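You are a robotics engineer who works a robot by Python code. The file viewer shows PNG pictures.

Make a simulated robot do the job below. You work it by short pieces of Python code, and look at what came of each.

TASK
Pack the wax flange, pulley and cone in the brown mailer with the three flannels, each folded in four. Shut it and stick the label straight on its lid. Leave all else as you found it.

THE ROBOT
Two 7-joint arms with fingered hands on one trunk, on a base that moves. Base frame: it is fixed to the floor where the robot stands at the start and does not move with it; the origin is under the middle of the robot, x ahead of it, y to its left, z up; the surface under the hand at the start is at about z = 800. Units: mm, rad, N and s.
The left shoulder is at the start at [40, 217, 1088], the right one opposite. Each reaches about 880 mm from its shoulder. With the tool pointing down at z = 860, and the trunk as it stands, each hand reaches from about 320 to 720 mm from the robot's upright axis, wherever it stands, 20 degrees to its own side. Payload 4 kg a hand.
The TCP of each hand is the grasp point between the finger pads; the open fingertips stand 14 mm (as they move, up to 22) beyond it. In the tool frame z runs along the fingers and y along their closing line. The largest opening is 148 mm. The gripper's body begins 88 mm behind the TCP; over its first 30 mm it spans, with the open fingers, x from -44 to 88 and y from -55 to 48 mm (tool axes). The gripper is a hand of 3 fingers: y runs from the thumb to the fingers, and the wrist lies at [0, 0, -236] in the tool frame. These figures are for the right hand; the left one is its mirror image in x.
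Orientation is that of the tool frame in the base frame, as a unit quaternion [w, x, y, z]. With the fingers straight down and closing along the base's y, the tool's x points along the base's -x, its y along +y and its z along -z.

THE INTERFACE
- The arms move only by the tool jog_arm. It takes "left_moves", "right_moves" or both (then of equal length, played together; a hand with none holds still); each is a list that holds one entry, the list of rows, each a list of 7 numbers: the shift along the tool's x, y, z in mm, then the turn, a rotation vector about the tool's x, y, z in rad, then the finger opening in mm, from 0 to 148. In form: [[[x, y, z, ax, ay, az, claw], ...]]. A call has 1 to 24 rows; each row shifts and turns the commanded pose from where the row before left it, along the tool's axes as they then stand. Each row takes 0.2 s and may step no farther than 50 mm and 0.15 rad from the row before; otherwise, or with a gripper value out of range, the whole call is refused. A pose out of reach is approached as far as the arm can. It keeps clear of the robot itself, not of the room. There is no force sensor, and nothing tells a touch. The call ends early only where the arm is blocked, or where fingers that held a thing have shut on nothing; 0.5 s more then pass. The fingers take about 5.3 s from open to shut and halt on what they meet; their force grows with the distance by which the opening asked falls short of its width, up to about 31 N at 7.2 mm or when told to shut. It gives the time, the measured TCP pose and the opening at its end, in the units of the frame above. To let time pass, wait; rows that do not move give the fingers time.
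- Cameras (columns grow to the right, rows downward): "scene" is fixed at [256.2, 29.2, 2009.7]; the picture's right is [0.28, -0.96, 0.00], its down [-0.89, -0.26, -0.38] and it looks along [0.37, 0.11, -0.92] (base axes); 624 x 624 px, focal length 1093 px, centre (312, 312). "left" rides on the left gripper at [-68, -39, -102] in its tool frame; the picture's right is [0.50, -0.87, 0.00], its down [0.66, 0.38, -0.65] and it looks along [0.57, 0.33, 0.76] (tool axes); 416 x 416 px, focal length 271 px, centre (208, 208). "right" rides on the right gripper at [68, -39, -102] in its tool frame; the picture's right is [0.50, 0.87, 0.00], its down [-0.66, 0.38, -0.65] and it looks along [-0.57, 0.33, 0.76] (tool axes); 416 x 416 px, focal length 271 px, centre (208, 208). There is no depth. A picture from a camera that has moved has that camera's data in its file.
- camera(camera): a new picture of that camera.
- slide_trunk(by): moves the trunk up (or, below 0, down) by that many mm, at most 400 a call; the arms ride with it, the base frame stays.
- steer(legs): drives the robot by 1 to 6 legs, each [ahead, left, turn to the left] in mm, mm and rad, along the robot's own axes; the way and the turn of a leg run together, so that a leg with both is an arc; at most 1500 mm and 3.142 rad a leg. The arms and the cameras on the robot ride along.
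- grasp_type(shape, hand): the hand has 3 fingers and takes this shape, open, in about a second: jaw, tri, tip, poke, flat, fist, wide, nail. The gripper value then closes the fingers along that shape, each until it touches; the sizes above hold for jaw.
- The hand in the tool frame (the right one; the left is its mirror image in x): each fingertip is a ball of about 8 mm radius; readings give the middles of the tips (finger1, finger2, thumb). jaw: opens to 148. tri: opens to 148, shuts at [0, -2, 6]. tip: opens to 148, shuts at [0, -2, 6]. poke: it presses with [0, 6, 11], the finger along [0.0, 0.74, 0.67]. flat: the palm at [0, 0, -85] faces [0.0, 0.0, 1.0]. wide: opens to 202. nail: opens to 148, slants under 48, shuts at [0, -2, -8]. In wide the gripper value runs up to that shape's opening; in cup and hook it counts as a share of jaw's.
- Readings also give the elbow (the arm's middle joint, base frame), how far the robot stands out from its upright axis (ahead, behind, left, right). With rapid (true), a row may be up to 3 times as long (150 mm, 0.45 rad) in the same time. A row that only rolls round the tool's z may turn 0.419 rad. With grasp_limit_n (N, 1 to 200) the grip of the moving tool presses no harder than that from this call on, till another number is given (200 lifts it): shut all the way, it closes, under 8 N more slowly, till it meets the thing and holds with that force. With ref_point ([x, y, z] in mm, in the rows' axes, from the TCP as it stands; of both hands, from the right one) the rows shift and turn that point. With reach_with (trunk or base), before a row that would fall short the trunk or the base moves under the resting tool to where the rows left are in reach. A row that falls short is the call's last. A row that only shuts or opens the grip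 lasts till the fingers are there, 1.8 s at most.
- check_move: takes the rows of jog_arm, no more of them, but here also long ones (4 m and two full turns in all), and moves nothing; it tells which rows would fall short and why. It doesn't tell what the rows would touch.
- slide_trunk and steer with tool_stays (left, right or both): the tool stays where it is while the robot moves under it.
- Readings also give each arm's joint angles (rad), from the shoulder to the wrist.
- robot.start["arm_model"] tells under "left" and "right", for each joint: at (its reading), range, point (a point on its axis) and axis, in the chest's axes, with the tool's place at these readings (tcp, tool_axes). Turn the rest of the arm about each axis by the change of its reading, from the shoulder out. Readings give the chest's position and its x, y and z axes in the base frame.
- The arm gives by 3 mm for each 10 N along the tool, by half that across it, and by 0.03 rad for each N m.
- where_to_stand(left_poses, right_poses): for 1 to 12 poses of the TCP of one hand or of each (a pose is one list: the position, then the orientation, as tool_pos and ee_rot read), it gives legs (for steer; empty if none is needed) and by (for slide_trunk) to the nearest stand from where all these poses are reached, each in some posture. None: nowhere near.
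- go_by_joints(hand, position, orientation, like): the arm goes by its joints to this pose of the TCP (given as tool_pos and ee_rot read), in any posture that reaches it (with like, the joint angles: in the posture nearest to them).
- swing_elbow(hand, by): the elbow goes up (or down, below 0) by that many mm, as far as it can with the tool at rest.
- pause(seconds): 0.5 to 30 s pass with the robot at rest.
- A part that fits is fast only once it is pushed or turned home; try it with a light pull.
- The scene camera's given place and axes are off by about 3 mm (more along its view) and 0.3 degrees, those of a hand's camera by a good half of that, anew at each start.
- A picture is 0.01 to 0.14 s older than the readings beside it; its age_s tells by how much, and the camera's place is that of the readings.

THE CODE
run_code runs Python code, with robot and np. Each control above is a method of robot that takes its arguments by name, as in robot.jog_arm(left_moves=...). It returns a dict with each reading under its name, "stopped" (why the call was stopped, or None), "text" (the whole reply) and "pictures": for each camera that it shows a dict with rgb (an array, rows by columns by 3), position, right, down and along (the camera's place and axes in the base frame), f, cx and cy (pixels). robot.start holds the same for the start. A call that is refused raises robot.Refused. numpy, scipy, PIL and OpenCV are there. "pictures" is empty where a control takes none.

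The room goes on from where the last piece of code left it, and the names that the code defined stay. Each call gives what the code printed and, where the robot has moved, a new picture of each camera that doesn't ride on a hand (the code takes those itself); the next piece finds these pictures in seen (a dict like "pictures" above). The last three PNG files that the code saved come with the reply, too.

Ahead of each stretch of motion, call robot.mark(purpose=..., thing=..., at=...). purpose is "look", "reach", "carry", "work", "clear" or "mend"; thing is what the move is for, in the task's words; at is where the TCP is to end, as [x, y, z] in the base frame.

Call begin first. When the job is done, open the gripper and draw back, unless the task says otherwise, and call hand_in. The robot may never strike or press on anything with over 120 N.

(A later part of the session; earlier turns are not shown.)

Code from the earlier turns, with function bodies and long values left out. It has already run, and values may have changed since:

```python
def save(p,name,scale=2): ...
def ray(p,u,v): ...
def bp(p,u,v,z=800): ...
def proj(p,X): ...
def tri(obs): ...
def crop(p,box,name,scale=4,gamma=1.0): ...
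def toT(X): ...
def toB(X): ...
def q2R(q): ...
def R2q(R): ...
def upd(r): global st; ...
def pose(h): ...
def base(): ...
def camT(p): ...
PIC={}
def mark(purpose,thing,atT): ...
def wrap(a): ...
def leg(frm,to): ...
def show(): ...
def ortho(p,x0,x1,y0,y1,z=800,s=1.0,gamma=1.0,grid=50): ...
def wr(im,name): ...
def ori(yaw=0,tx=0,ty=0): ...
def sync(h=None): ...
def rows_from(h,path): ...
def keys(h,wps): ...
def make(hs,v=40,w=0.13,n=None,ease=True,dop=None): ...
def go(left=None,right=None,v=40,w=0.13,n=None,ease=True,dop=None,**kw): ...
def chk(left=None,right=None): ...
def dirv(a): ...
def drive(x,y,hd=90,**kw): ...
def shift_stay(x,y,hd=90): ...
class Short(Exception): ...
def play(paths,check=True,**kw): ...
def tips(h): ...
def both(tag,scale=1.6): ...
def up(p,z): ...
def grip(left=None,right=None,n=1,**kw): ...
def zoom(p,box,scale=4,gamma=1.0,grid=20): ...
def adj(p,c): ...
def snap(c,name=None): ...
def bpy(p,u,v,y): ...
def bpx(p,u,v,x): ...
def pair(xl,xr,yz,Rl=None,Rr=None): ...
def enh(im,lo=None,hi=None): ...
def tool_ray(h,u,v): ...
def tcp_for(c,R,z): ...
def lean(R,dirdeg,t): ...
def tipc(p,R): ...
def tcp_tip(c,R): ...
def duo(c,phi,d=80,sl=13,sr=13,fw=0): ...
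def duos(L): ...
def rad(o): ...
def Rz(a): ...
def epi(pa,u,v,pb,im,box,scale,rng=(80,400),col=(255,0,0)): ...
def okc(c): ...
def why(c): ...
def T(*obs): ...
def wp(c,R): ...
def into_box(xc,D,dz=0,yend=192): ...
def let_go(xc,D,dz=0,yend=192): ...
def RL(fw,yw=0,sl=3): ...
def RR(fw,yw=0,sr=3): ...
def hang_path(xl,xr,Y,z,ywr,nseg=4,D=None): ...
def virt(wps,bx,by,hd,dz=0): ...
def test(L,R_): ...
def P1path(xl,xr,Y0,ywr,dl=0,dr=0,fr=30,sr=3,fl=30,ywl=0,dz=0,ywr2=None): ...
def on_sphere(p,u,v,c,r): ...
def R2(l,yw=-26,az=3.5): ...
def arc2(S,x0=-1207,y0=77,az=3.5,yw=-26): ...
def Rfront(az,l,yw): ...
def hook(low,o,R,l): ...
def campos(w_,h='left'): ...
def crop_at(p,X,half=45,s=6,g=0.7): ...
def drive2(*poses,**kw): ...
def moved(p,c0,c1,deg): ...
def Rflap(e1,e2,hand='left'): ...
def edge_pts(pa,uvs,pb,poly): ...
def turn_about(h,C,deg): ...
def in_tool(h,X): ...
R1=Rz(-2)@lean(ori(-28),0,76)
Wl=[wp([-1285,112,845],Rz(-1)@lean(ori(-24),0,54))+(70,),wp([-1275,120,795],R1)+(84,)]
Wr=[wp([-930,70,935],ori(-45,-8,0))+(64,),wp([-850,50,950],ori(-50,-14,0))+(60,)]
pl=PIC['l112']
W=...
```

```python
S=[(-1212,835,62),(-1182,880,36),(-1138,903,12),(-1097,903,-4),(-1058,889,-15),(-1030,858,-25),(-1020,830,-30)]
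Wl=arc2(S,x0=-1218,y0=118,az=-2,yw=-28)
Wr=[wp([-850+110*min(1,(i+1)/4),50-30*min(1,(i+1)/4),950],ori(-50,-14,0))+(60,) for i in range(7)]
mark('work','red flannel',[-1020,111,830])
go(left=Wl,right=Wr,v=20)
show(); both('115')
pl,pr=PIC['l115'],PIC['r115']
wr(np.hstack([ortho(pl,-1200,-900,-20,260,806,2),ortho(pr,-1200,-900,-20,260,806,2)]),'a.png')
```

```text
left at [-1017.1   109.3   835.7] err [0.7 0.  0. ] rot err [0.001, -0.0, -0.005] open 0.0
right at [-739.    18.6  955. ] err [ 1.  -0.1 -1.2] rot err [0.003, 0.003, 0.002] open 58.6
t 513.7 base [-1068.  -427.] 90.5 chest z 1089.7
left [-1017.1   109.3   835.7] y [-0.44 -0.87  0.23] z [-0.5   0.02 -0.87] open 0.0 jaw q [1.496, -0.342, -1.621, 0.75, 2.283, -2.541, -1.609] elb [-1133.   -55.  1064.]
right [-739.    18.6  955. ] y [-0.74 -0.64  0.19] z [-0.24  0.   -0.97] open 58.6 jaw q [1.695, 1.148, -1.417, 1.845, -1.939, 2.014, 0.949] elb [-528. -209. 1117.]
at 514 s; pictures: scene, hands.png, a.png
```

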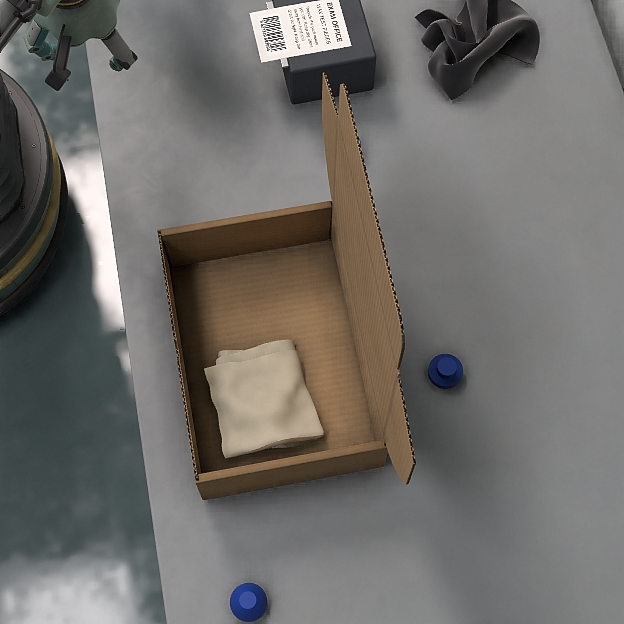

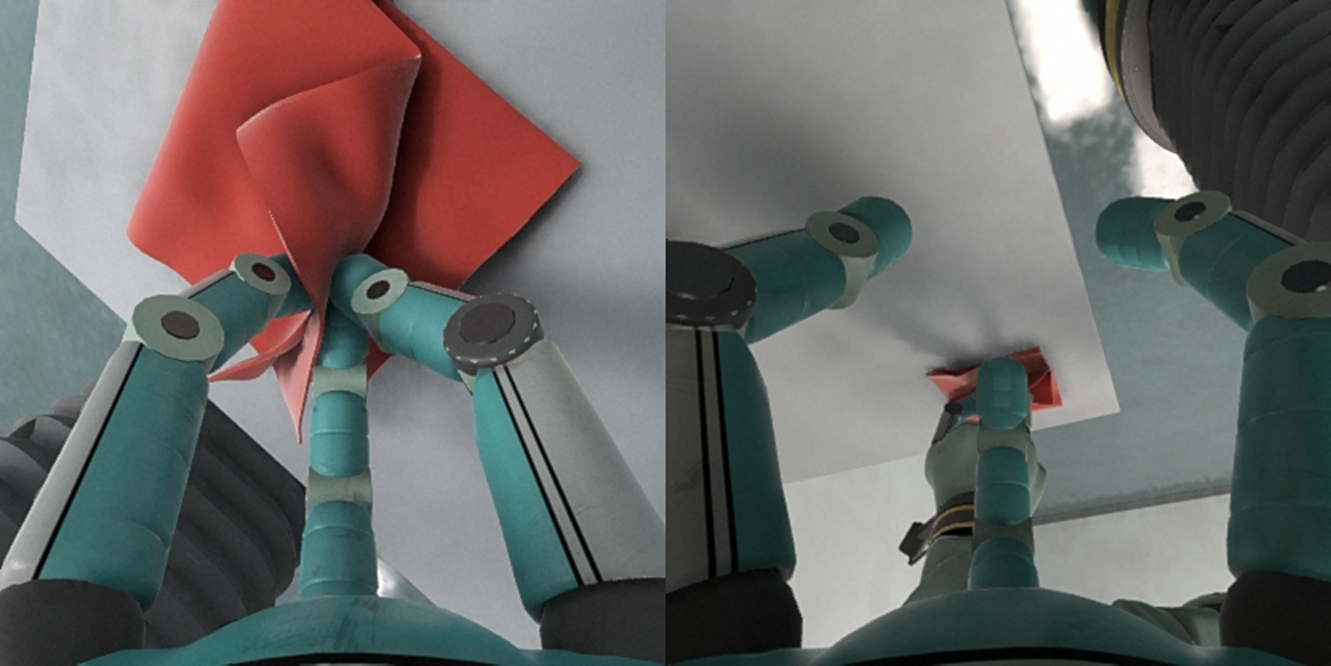

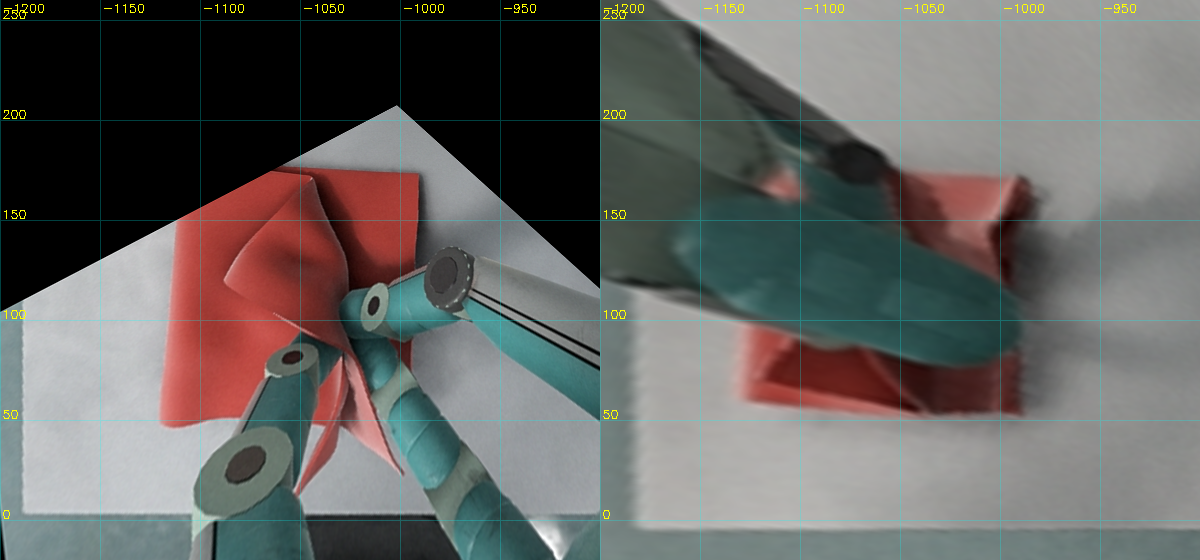

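```python
go(left=[wp([-1017,111,820],R2(-31,-28,-2))],v=12)
mark('clear','red flannel',[-1000,111,860])
grip(left=30)
both('116')
```

```text
left at [-1013.8   109.5   825.4] err [ 1.   0.3 -0.2] rot err [0.0, 0.001, 0.003] open 0.0
left at [-1013.9   109.6   825.4] err [ 0.9  0.5 -0.2] rot err [0.0, 0.001, 0.003] open 26.4
at 517 s; pictures: scene, hands.png
```

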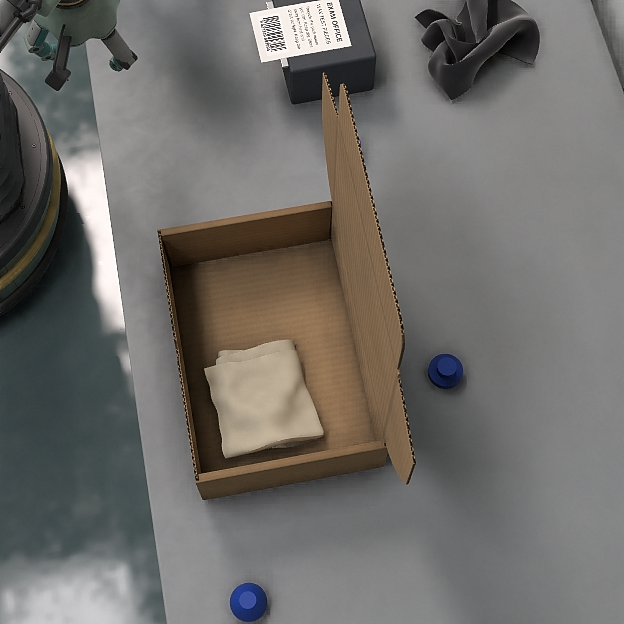

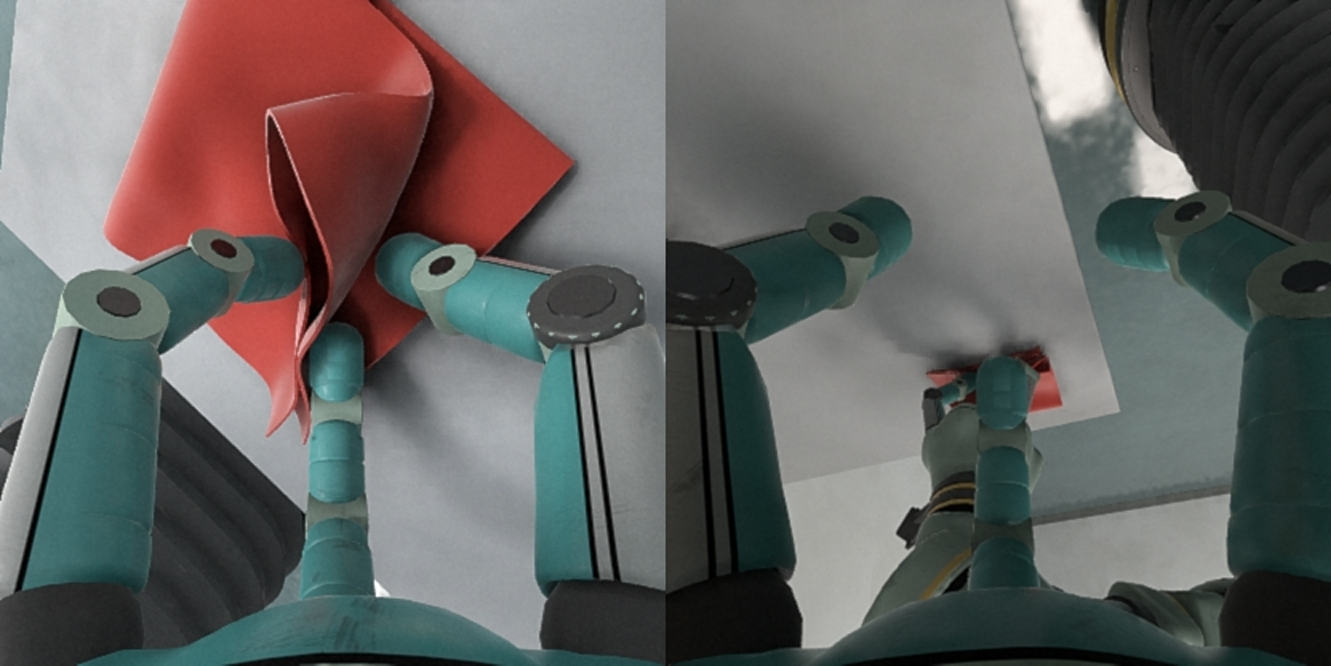

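```python
go(left=[wp([-1008,114,822],R2(-16,-28,-2))+(44,),wp([-975,125,823],R2(-6,-28,-2))+(48,),wp([-965,125,850],R2(-3,-28,-2))+(56,),wp([-1010,100,895],lean(R2(0,-28,-2),90,8))+(60,)],v=16)
both('117')
pl,pr=PIC['l117'],PIC['r117']
wr(np.hstack([ortho(pl,-1200,-900,-20,260,808,2),ortho(pr,-1200,-900,-20,260,808,2)]),'a.png')
```

```text
left at [-1010.9    96.    900.3] err [ 0.1 -1.5 -0.4] rot err [-0.003, 0.0, 0.001] open 58.2
at 520 s; pictures: scene, hands.png, a.png
```

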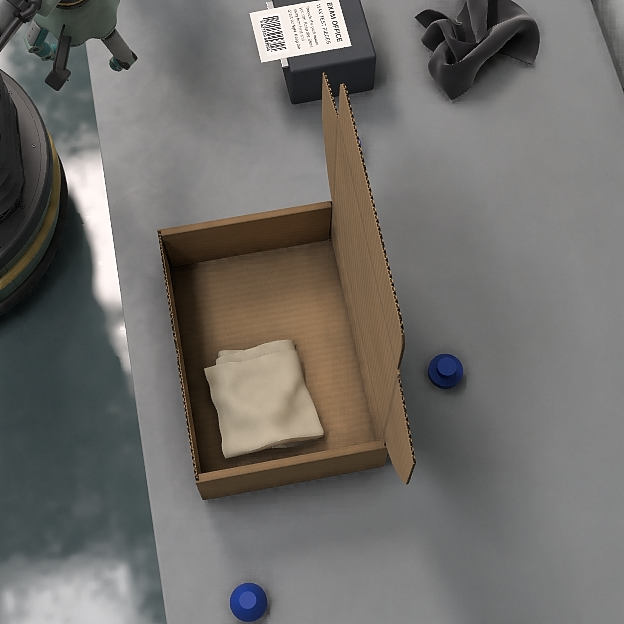

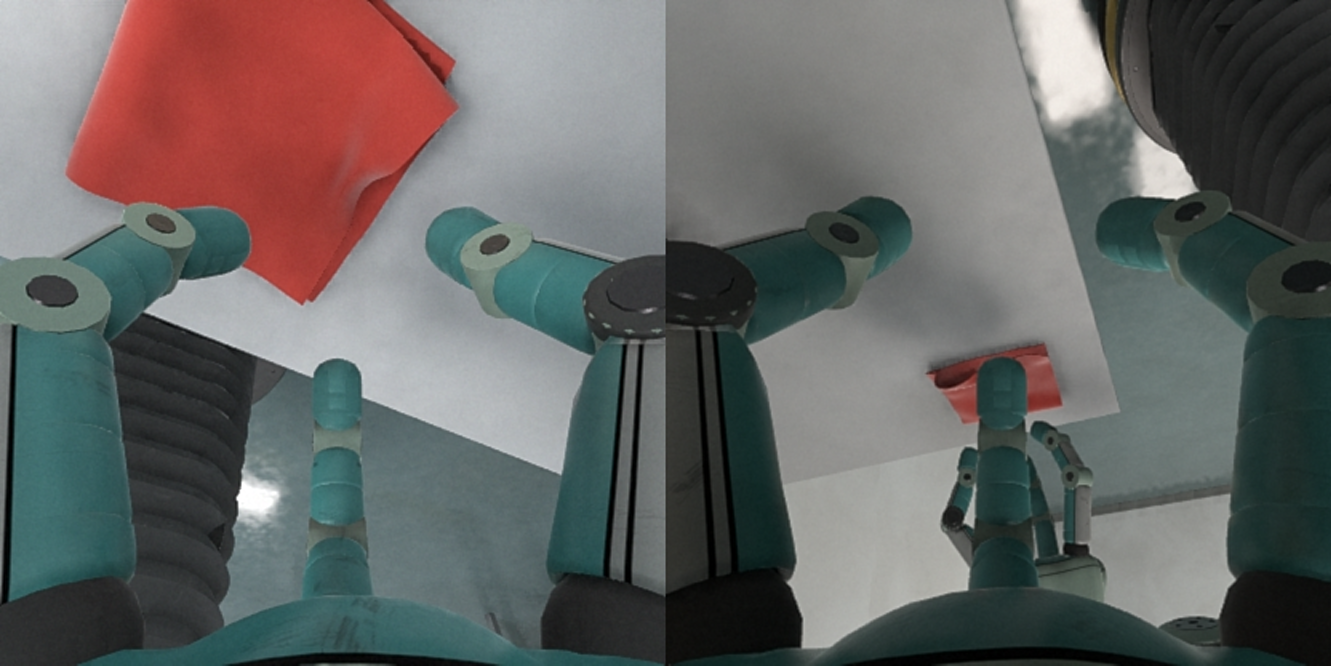

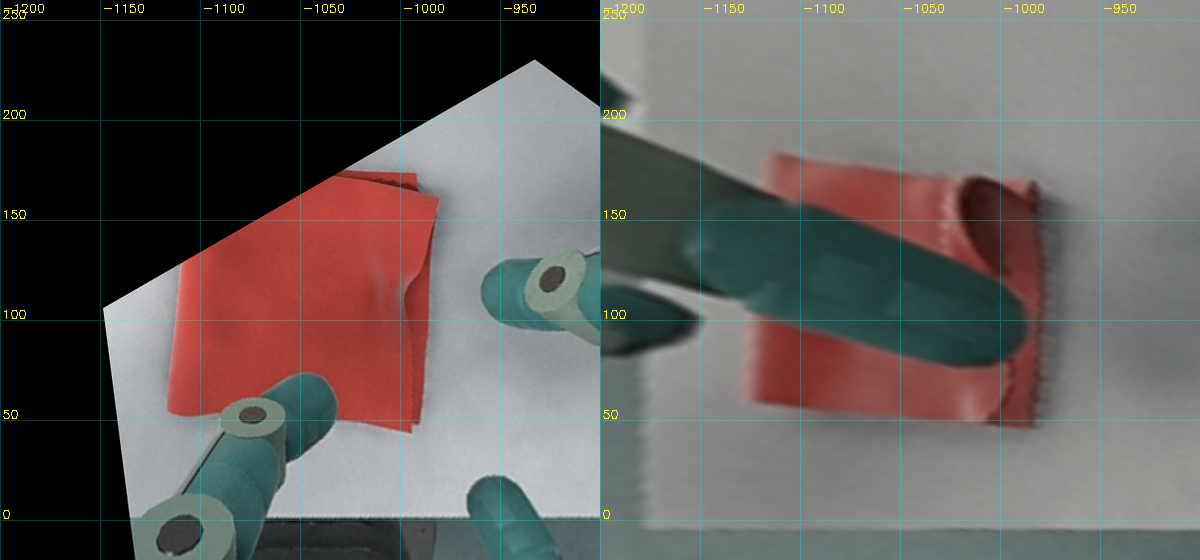

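```python
mark('work','red flannel',[-1055,45,817])
R0=R2(0,-28,-2)
go(left=[wp([-1048,124,850],R0)+(60,),wp([-1054,129,822],R0),wp([-1054,129,811],R0)],v=18)
go(left=[wp([-1054,47,811],R2(0,-28,1))],v=14)
both('118')
pl,pr=PIC['l118'],PIC['r118']
wr(np.hstack([ortho(pl,-1200,-900,-80,200,808,2),ortho(pr,-1200,-900,-80,200,808,2)]),'a.png')
```

```text
left at [-1054.6   126.9   818.4] err [ 0.4 -0.4  1.4] rot err [0.003, 0.005, 0.001] open 58.4
left at [-1055.2    45.1   817.8] err [-0.3 -0.2  0.8] rot err [0.002, 0.004, 0.001] open 59.6
at 524 s; pictures: scene, hands.png, a.png
```

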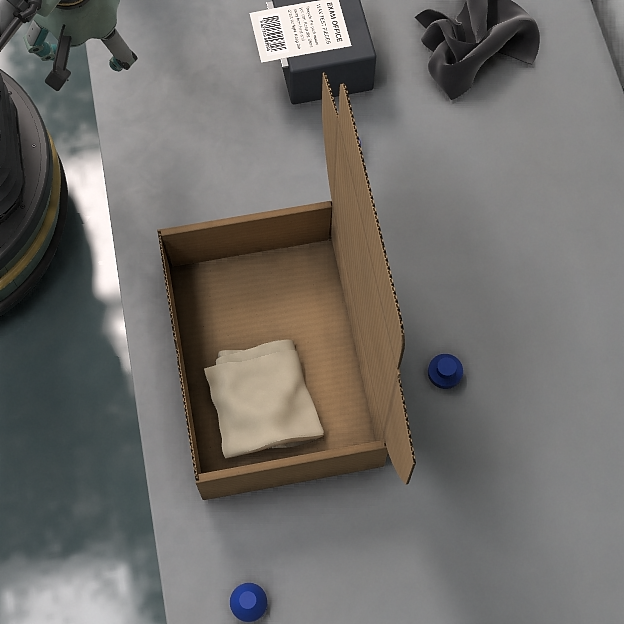

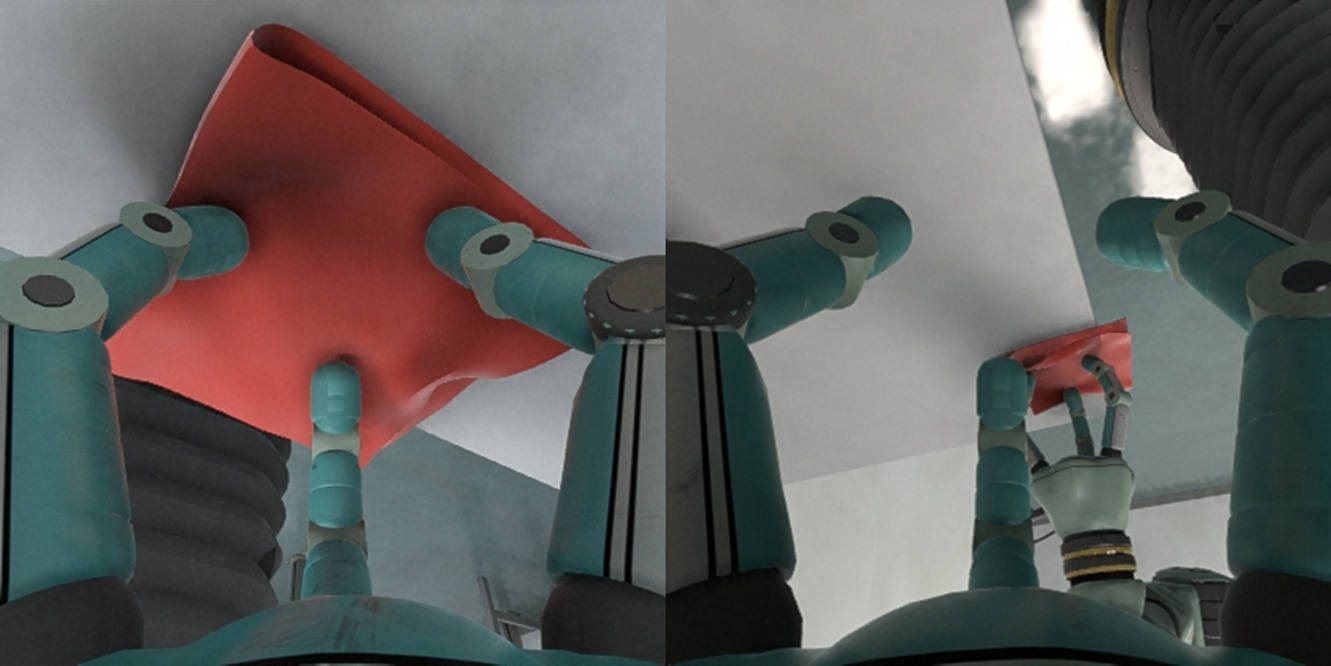

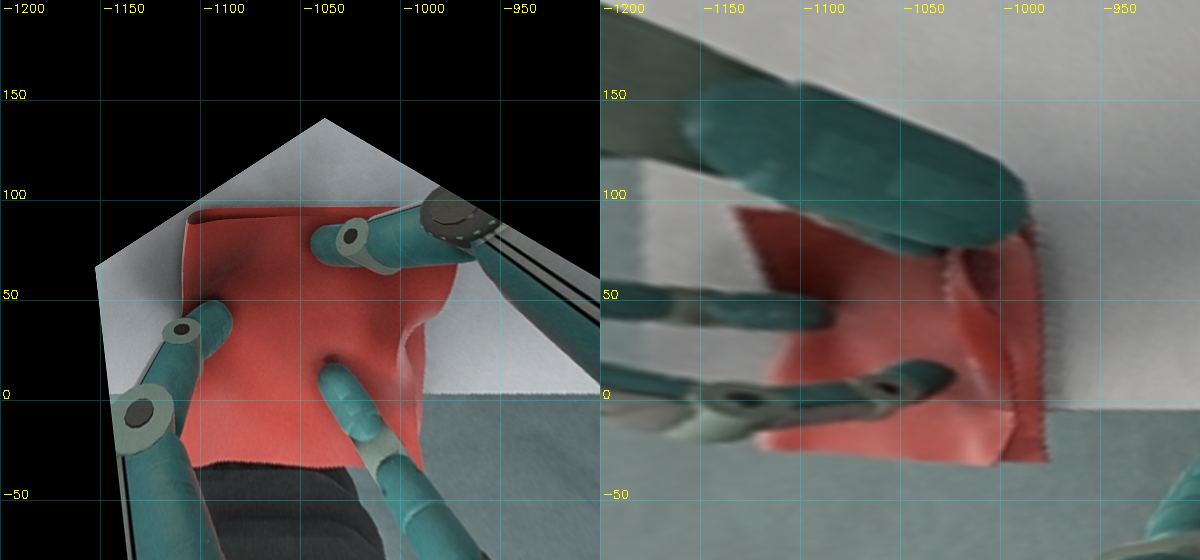

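```python
mark('clear','red flannel',[-1290,70,960])
go(left=[wp([-1056,48,850],R2(0,-28,1)),wp([-1160,60,930],lean(ori(10),0,8)),wp([-1300,70,960],lean(ori(45),0,12))],v=35)
mark('reach','red flannel',[-1050,-14,805])
drive(-1030,-605,90)
Rf=Rfront(90,76,-32)
print(np.round(Rf,2))
Rf=Rz(90)@lean(ori(-152),0,76)
print(np.round(Rf,2), [np.round(Rf@np.array(v),0).tolist() for v in ([25,15,6],[-25,15,6],[0,-30,6],[68,-39,-102])])
show()
```

```text
left at [-1299.7    68.    965.7] err [ 0.2 -0.6 -0.5] rot err [0.002, 0.003, -0.0] open 59.0
[[ 0.53  0.85  0.  ]
 [ 0.21 -0.13  0.97]
 [ 0.82 -0.51 -0.24]]
[[ 0.47 -0.88  0.  ]
 [-0.21 -0.11  0.97]
 [-0.86 -0.46 -0.24]] [[-2.0, -1.0, -30.0], [-25.0, 9.0, 13.0], [26.0, 9.0, 12.0], [66.0, -109.0, -16.0]]
t 529.8 base [-1029.  -607.] 89.7 chest z 1086.5
left [-1257.2  -107.7   965. ] y [ 0.68 -0.71  0.14] z [ 0.21 -0.   -0.98] open 59.0 jaw q [1.737, 0.85, -1.456, 1.717, 2.499, -1.99, -0.801] elb [-1498.  -306.  1134.]
right [-697.8 -162.9  954.8] y [-0.75 -0.64  0.18] z [-0.24  0.01 -0.97] open 58.6 jaw q [1.7, 1.147, -1.417, 1.836, -1.937, 2.021, 0.939] elb [-490. -394. 1115.]
at 530 s; pictures: scene
```

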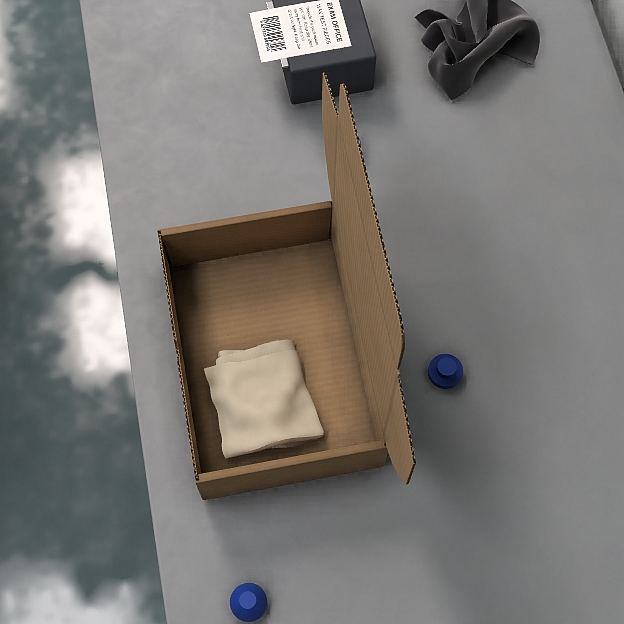

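```python
def RfR(az,l): return Rz(az)@lean(ori(-152),0,l)
Rf=RfR(90,76)
go(right=[wp([-930,-130,880],RfR(100,40))+(66,),wp([-1052,-80,800],Rf)+(72,)],v=35,w=0.14)
show(); both('119'); pl,pr=PIC['l119'],PIC['r119']
wr(zoom(pr,[70,10,290,260],4,0.6,10),'a.png')
```

```text
right hand would fall short: row 9, 10, 11, 12, 13 (row 9: joint 5, 7 at its end (1 is at the shoulder); short by 29.0 mm and 0.122 rad; another posture of the arm reaches the last pose; with reach_with the robot looks for a place from which the rows are in reach)
right fingertips at the last pose, as now bent (base frame): [[1154.0, 734.0, 762.0], [1188.0, 736.0, 819.0], [1130.0, 706.0, 816.0]]
Traceback (most recent call last):
  File "code187", line 3, in <module>
    go(right=[wp([-930,-130,880],RfR(100,40))+(66,),wp([-1052,-80,800],Rf)+(72,)],v=35,w=0.14)
    ~~^^^^^^^^^^^^^^^^^^^^^^^^^^^^^^^^^^^^^^^^^^^^^^^^^^^^^^^^^^^^^^^^^^^^^^^^^^^^^^^^^^^^^^^^
  File "code7", line 60, in go
    return play(make(hs,v,w,n,ease,dop),**kw)
  File "code11", line 8, in play
    if 'every row is in reach' not in c: print(c['text']); raise Short('not moved')
                                                           ^^^^^^^^^^^^^^^^^^^^^^^^
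Short: not moved
at 530 s; pictures: scene
```

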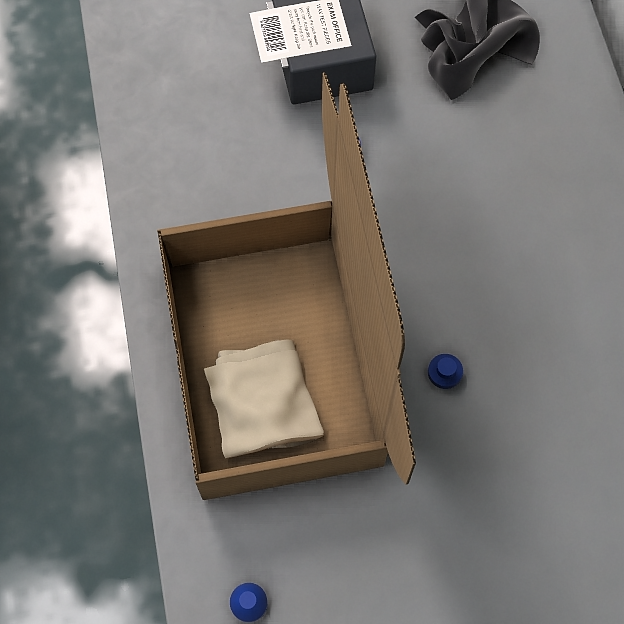

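```python
def RfR(az,l,yw=-152): return Rz(az)@lean(ori(yw),0,l)
def tpath(h,W,**kw):
    P=make({h:W},**kw)[h]; idx=sorted(set(np.linspace(0,len(P)-1,min(len(P),24)).round().astype(int)))
    c=robot.check_move(**{h+'_moves':[rows_from(h,[P[i] for i in idx])]}); return okc(c),len(P),[v[:80] for k,v in c.items() if 'fall short' in k]
for yw in (-152,-32,-272):
  for az0,l0 in ((140,50),(120,60),(100,40),(150,70)):
    W=[wp([-900,-130,860],RfR(az0,l0,yw))+(66,),wp([-1052,-80,800],RfR(90,76,yw))+(72,),wp([-1052,-10,806],RfR(90,76,yw)),wp([-1045,-5,950],RfR(110,48,yw)),wp([-1060,-40,1020],RfR(175,40,yw))]
    print(yw,az0,l0,tpath('right',W,v=35,w=0.14))
```

```text
-152 140 50 (False, 32, ['row 9, 10, 11, 12, 13, 14, 15, 16, 17 (row 9: joint 5 at its end (1 is at the sh'])
-152 120 60 (False, 29, ['row 7, 8, 9, 10, 11, 12, 13, 14, 15, 16, 17 (row 7: joint 4, 5 at its end (1 is '])
-152 100 40 (False, 28, ['row 7, 8, 9, 10, 11, 12, 13, 14, 15 (row 7: joint 5 at its end (1 is at the shou'])
-152 150 70 (False, 35, ['row 10, 11, 12, 13, 14, 15, 16, 17, 18, 19, 20, 21 (row 10: joint 5 at its end ('])
-32 140 50 (False, 46, ['row 13, 14, 15, 16, 17, 18, 19 (row 13: joint 5 at its end (1 is at the shoulder'])
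-32 120 60 (False, 42, ['row 9, 10, 11, 12, 13, 14, 15, 16, 17, 18 (row 9: joint 4 at its end (1 is at th'])
-32 100 40 (False, 39, ['row 11, 12, 13, 14, 15, 16, 17 (row 11: joint 5 at its end (1 is at the shoulder'])
-32 150 70 (False, 48, ['row 14, 15, 16, 17, 18, 19, 20, 21, 22 (row 14: joint 5 at its end (1 is at the '])
-272 140 50 (False, 35, ['row 10, 11, 12, 13, 14, 15, 16, 17, 18, 19 (row 10: joint 5, 7 at its end (1 is '])
-272 120 60 (False, 35, ['row 10, 11, 12, 13, 14, 15, 16, 17, 18, 19 (row 10: joint 5, 7 at its end (1 is '])
-272 100 40 (False, 38, ['row 10, 11, 12, 13, 14, 15, 16, 17, 18, 19 (row 10: joint 5, 7 at its end (1 is '])
-272 150 70 (False, 36, ['row 10, 11, 12, 13, 14, 15, 16, 17, 18, 19, 20 (row 10: joint 5, 7 at its end (1'])
at 530 s; pictures: scene
```

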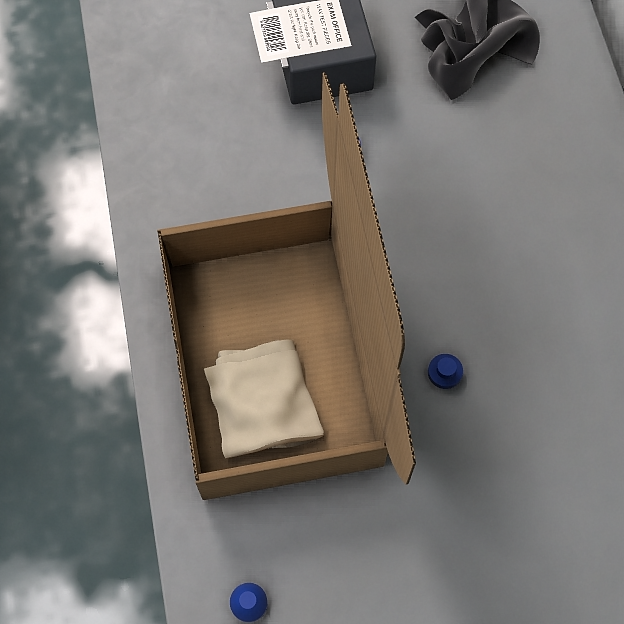

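```python
Rf=Rfront(90,76,-28)
W=[wp([-1120,-115,860],Rfront(62,45,-28))+(66,),wp([-1052,-80,800],Rf)+(72,),wp([-1052,-10,806],Rf),wp([-1050,0,900],Rfront(95,55,-28)),wp([-1080,-20,970],Rfront(130,42,-28)),wp([-1110,-50,1020],Rfront(178,38,-28))]
print(tpath('left',W,v=35,w=0.14))
for bx,by in [(-280,-410),(-230,-420),(-330,-400)]:
    Wb=virt([wp([-425,155,965],Rfront(180,42,-28)),wp([-450,155,900],Rfront(180,44,-28)),wp([-398,155,824],Rfront(180,36,-28)),wp([-370,155,836],Rfront(180,22,-28))],bx,by,90)
    print(bx,by,test([w_[:2] for w_ in W]+Wb,None))
```

```text
(True, 28, [])
-280 -410 (True, [])
-230 -420 (True, [])
-330 -400 (True, [])
at 530 s; pictures: scene
```

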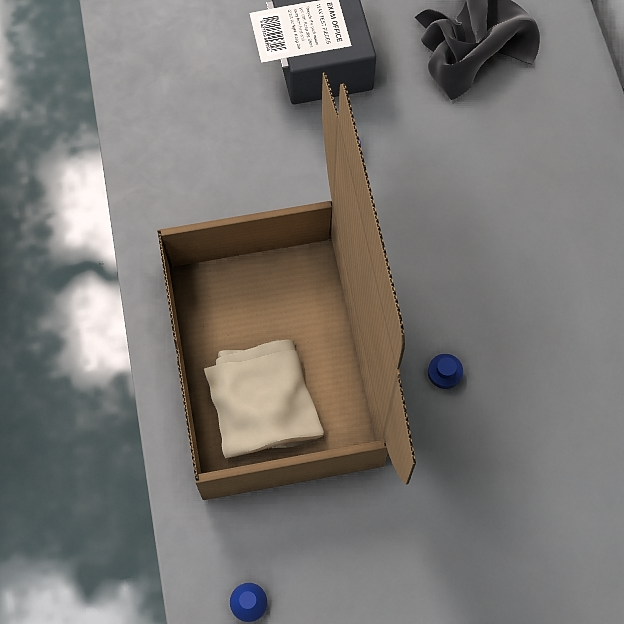

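```python
go(left=W[:2],v=35,w=0.14)
show(); both('119'); pl,pr=PIC['l119'],PIC['r119']
wr(zoom(pl,[130,10,350,260],4,0.6,10),'a.png')
print(bp(pr,0,0,800))
```

```text
left at [-1049.8   -87.    800.6] err [ 0.4 -0.9  0.1] rot err [-0.001, -0.004, 0.002] open 71.0
t 532.8 base [-1029.  -607.] 89.7 chest z 1086.6
left [-1049.8   -87.    800.6] y [ 0.89 -0.11 -0.45] z [-0.    0.97 -0.24] open 71.0 jaw q [0.801, 0.321, -1.539, 2.07, 0.208, -2.122, 0.133] elb [-1330.  -309.   840.]
right [-697.2 -163.9  955.2] y [-0.75 -0.64  0.18] z [-0.24  0.01 -0.97] open 58.6 jaw q [1.702, 1.147, -1.417, 1.838, -1.937, 2.023, 0.941] elb [-489. -393. 1115.]
[-624.29  -50.6   800.  ]
at 533 s; pictures: scene, hands.png, a.png
```

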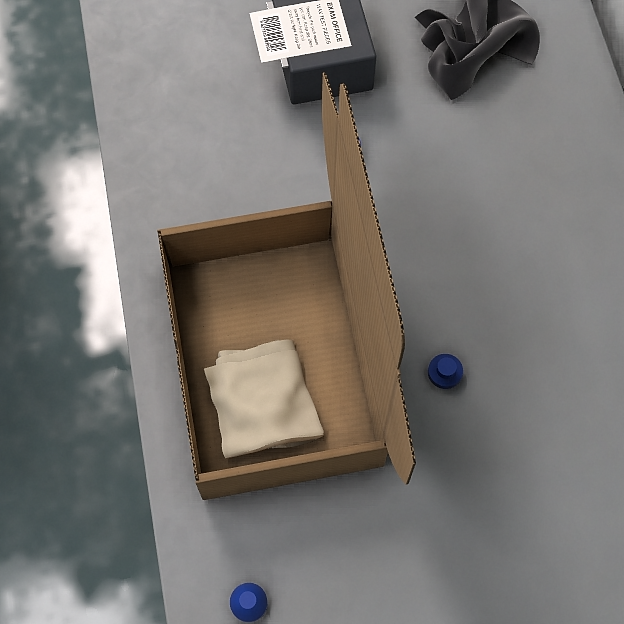

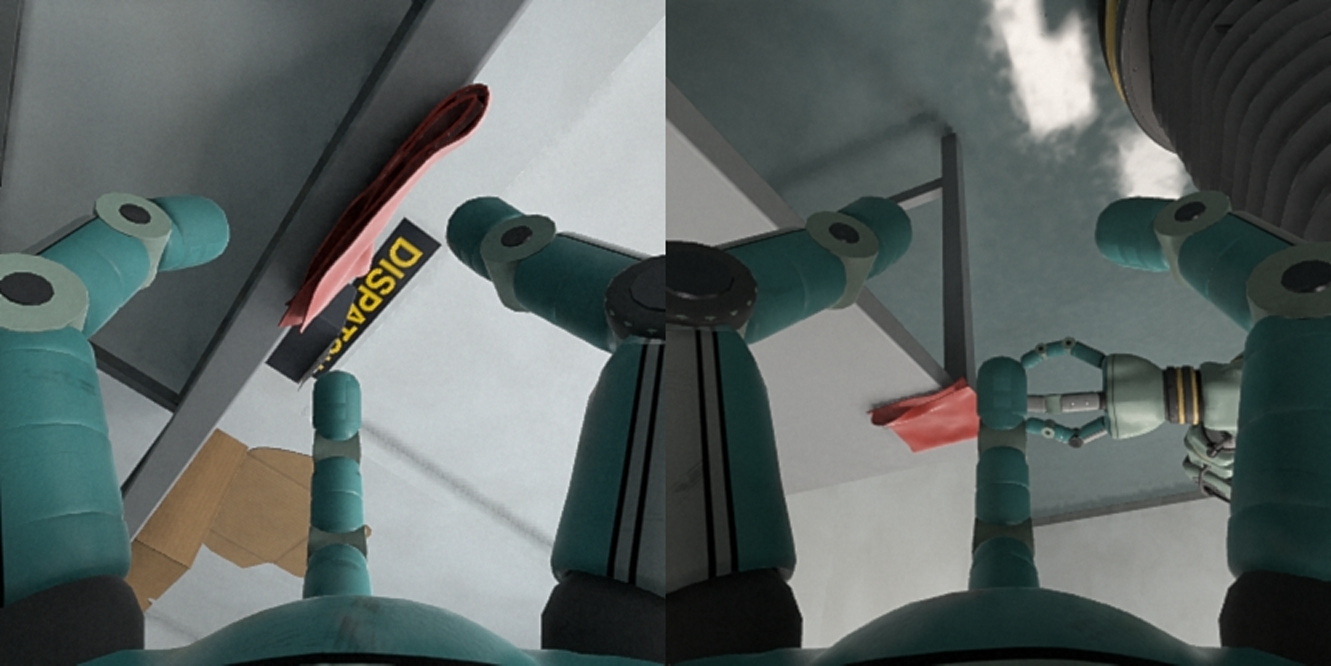

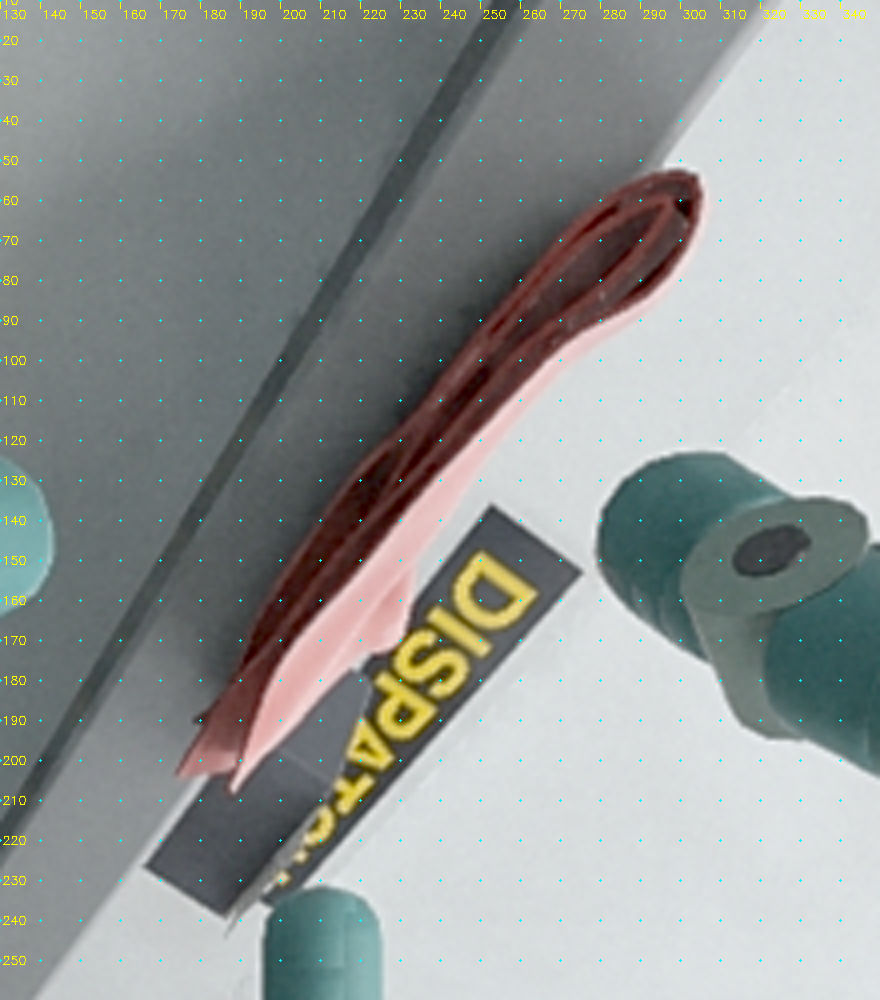

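```python
e=[bp(pr,0,80,800),bp(pr,170,240,800)]; print(e)
yt=float(np.clip(np.mean([q[1] for q in e]),-8,-2)); print(yt)
W=[hook([-1052,yt-22,764],62,Rf,76),hook([-1052,yt-9.5,772],54,Rf,76),hook([-1052,yt-9.5,786],32,Rf,76)]
go(left=W,v=16,dop=9)
both('120'); print(tips('left'))
```

```text
[array([-664.92,   -0.53,  800.  ]), array([-977.06,   -4.9 ,  800.  ])]
-2.7158851590668007
left at [-1050.3   -13.1   809.2] err [-0.1 -0.4  0.3] rot err [-0.002, -0.003, -0.0] open 30.6
[[-1049.85   -13.76   793.03]
 [-1037.34    -9.07   815.82]
 [-1066.3     -8.72   817.05]]
at 536 s; pictures: scene, hands.png
```

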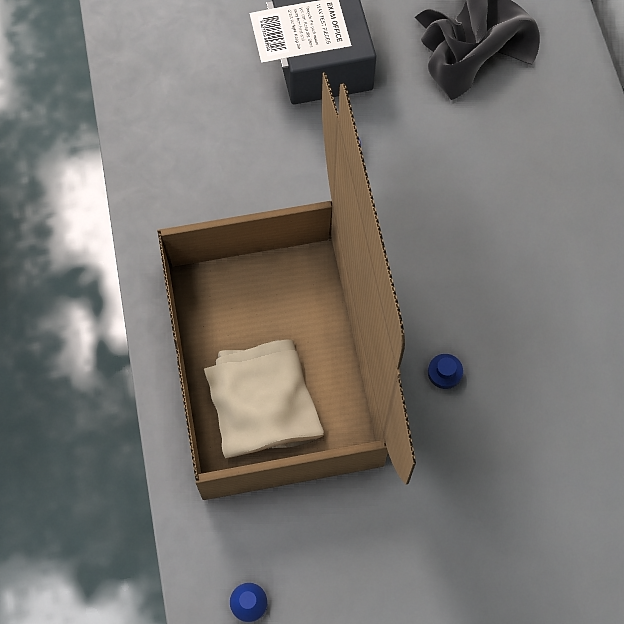

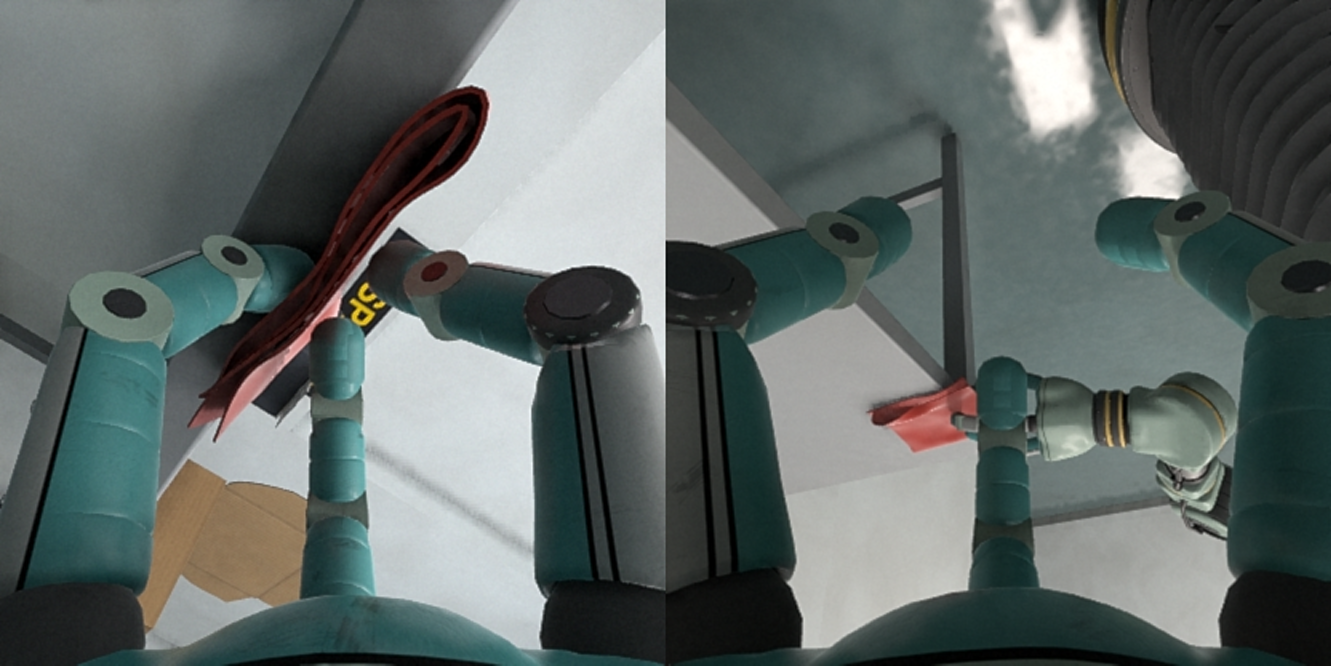

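```python
grip(left=0)
mark('carry','red flannel',[-398,155,825])
go(left=[wp([-1052,-8,840],Rfront(90,70,-28)),wp([-1050,0,910],Rfront(97,55,-28)),wp([-1080,-25,975],Rfront(132,42,-28)),wp([-1115,-55,1020],Rfront(178,38,-28))],v=25)
both('121')
drive(-320,-405,90); show()
both('122')
```

```text
left at [-1049.    -19.3   808.4] err [ 1.2 -6.6 -0.5] rot err [-0.013, -0.002, -0.005] open 0.0
left at [-1110.9   -54.4  1024.2] err [-0.4 -1.   0.1] rot err [0.006, 0.003, -0.001] open 0.0
t 547.8 base [-296. -395.] 90.6 chest z 1087.1
left [-392.4  157.9 1024.2] y [ 0.39  0.88 -0.28] z [-0.61  0.01 -0.79] open 0.0 jaw q [2.087, -0.101, -2.131, 1.08, 2.826, -2.396, 1.312] elb [-457.  -33. 1252.]
right [ 23.4  55.3 956.1] y [-0.74 -0.65  0.18] z [-0.24  0.   -0.97] open 58.6 jaw q [1.717, 1.147, -1.438, 1.843, -1.927, 2.011, 0.951] elb [ 236. -171. 1118.]
at 548 s; pictures: scene, hands.png
```

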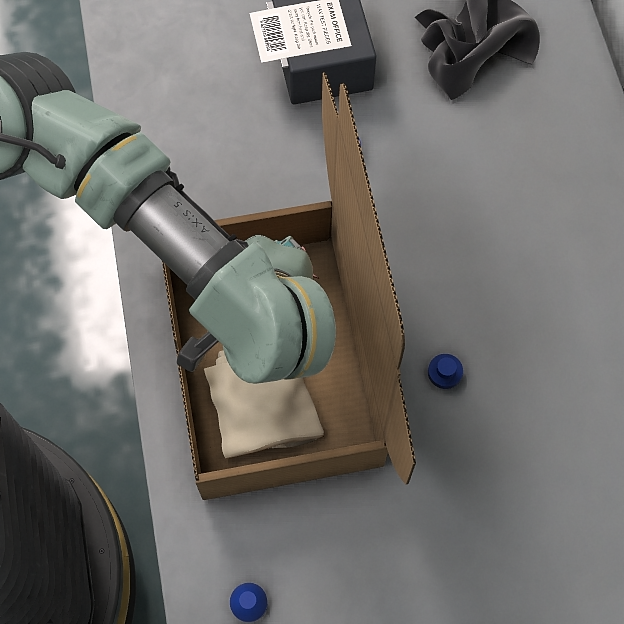

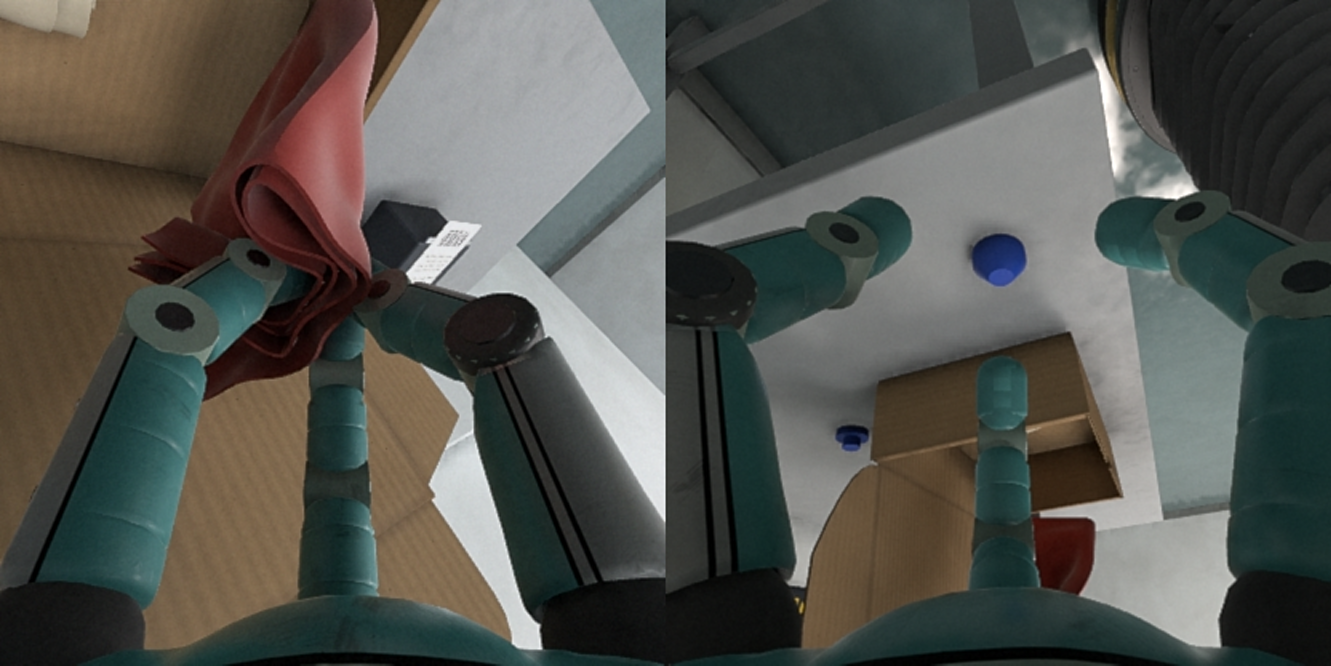

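```python
pr=PIC['r122']; print(bpx(pr,268,324,-425),bpx(pr,268,350,-415))
W=[wp([-428,157,965],Rfront(180,42,-28)),wp([-452,157,905],Rfront(180,44,-28)),wp([-420,157,868],Rfront(180,42,-28)),wp([-397,157,842],Rfront(180,32,-28))]
print([np.round(campos(w_)).tolist() for w_ in W])
go(left=W,v=20)
both('123')
```

```text
[-425.     90.2   924.07] [-415.     97.89  967.62]
[[-324.0, 92.0, 1017.0], [-346.0, 92.0, 953.0], [-316.0, 92.0, 920.0], [-304.0, 92.0, 911.0]]
left at [-391.9  158.7  846. ] err [ 1.1 -0.1 -0.6] rot err [-0.003, 0.001, 0.0] open 0.0
at 552 s; pictures: scene, hands.png
```

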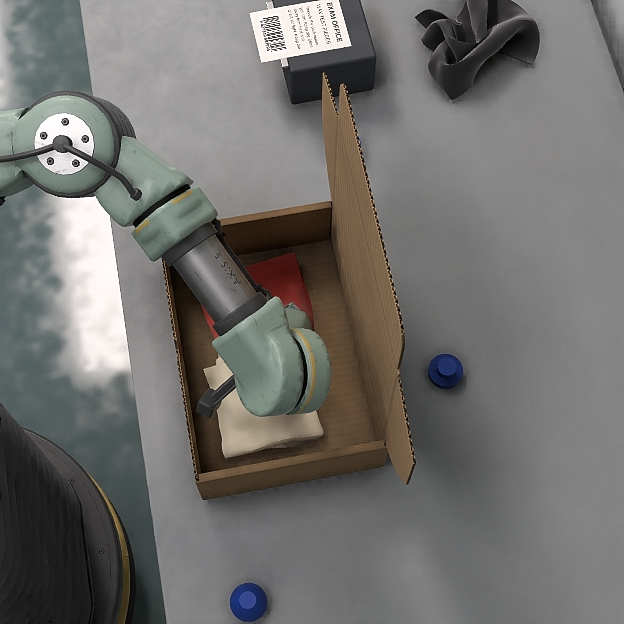

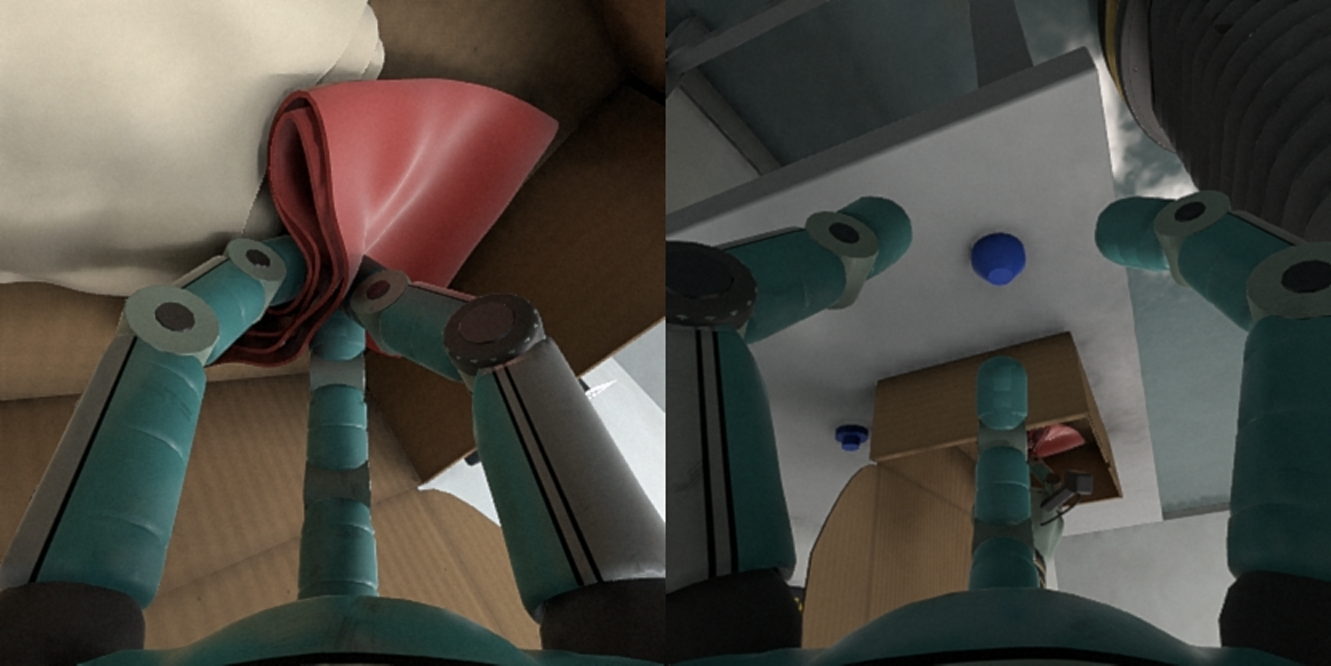

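```python
mark('clear','red flannel',[-400,100,980])
grip(left=28)
go(left=[wp([-393,157,848],Rfront(180,22,-28))+(50,),wp([-378,157,858],Rfront(180,16,-28))+(56,),wp([-378,150,910],Rfront(175,10,-28))+(60,),wp([-460,110,985],Rfront(130,3,-28))+(60,)],v=20)
both('124')
ps=snap('scene','s124'); pl=PIC['l124']
wr(np.hstack([ortho(ps,-540,-200,30,290,815,2),ortho(pl,-540,-200,30,290,815,2)]),'a.png'); show()
```

```text
left at [-392.1  158.9  846. ] err [ 0.9  0.1 -0.6] rot err [-0.002, -0.002, 0.0] open 29.6
left at [-456.6  110.5  990.5] err [ 1.3  0.3 -0.4] rot err [-0.002, -0.004, -0.0] open 59.6
t 556.3 base [-296. -395.] 90.6 chest z 1087.6
left [-456.6  110.5  990.5] y [ 0.98  0.21 -0.02] z [-0.03  0.04 -1.  ] open 59.6 jaw q [1.848, 0.557, -1.536, 1.684, 2.524, -2.15, 0.517] elb [-687.  -44. 1179.]
right [ 25.2  55.8 955. ] y [-0.74 -0.65  0.19] z [-0.25  0.   -0.97] open 58.6 jaw q [1.714, 1.15, -1.44, 1.838, -1.927, 2.007, 0.944] elb [ 237. -171. 1118.]
at 556 s; pictures: scene, hands.png, a.png
```

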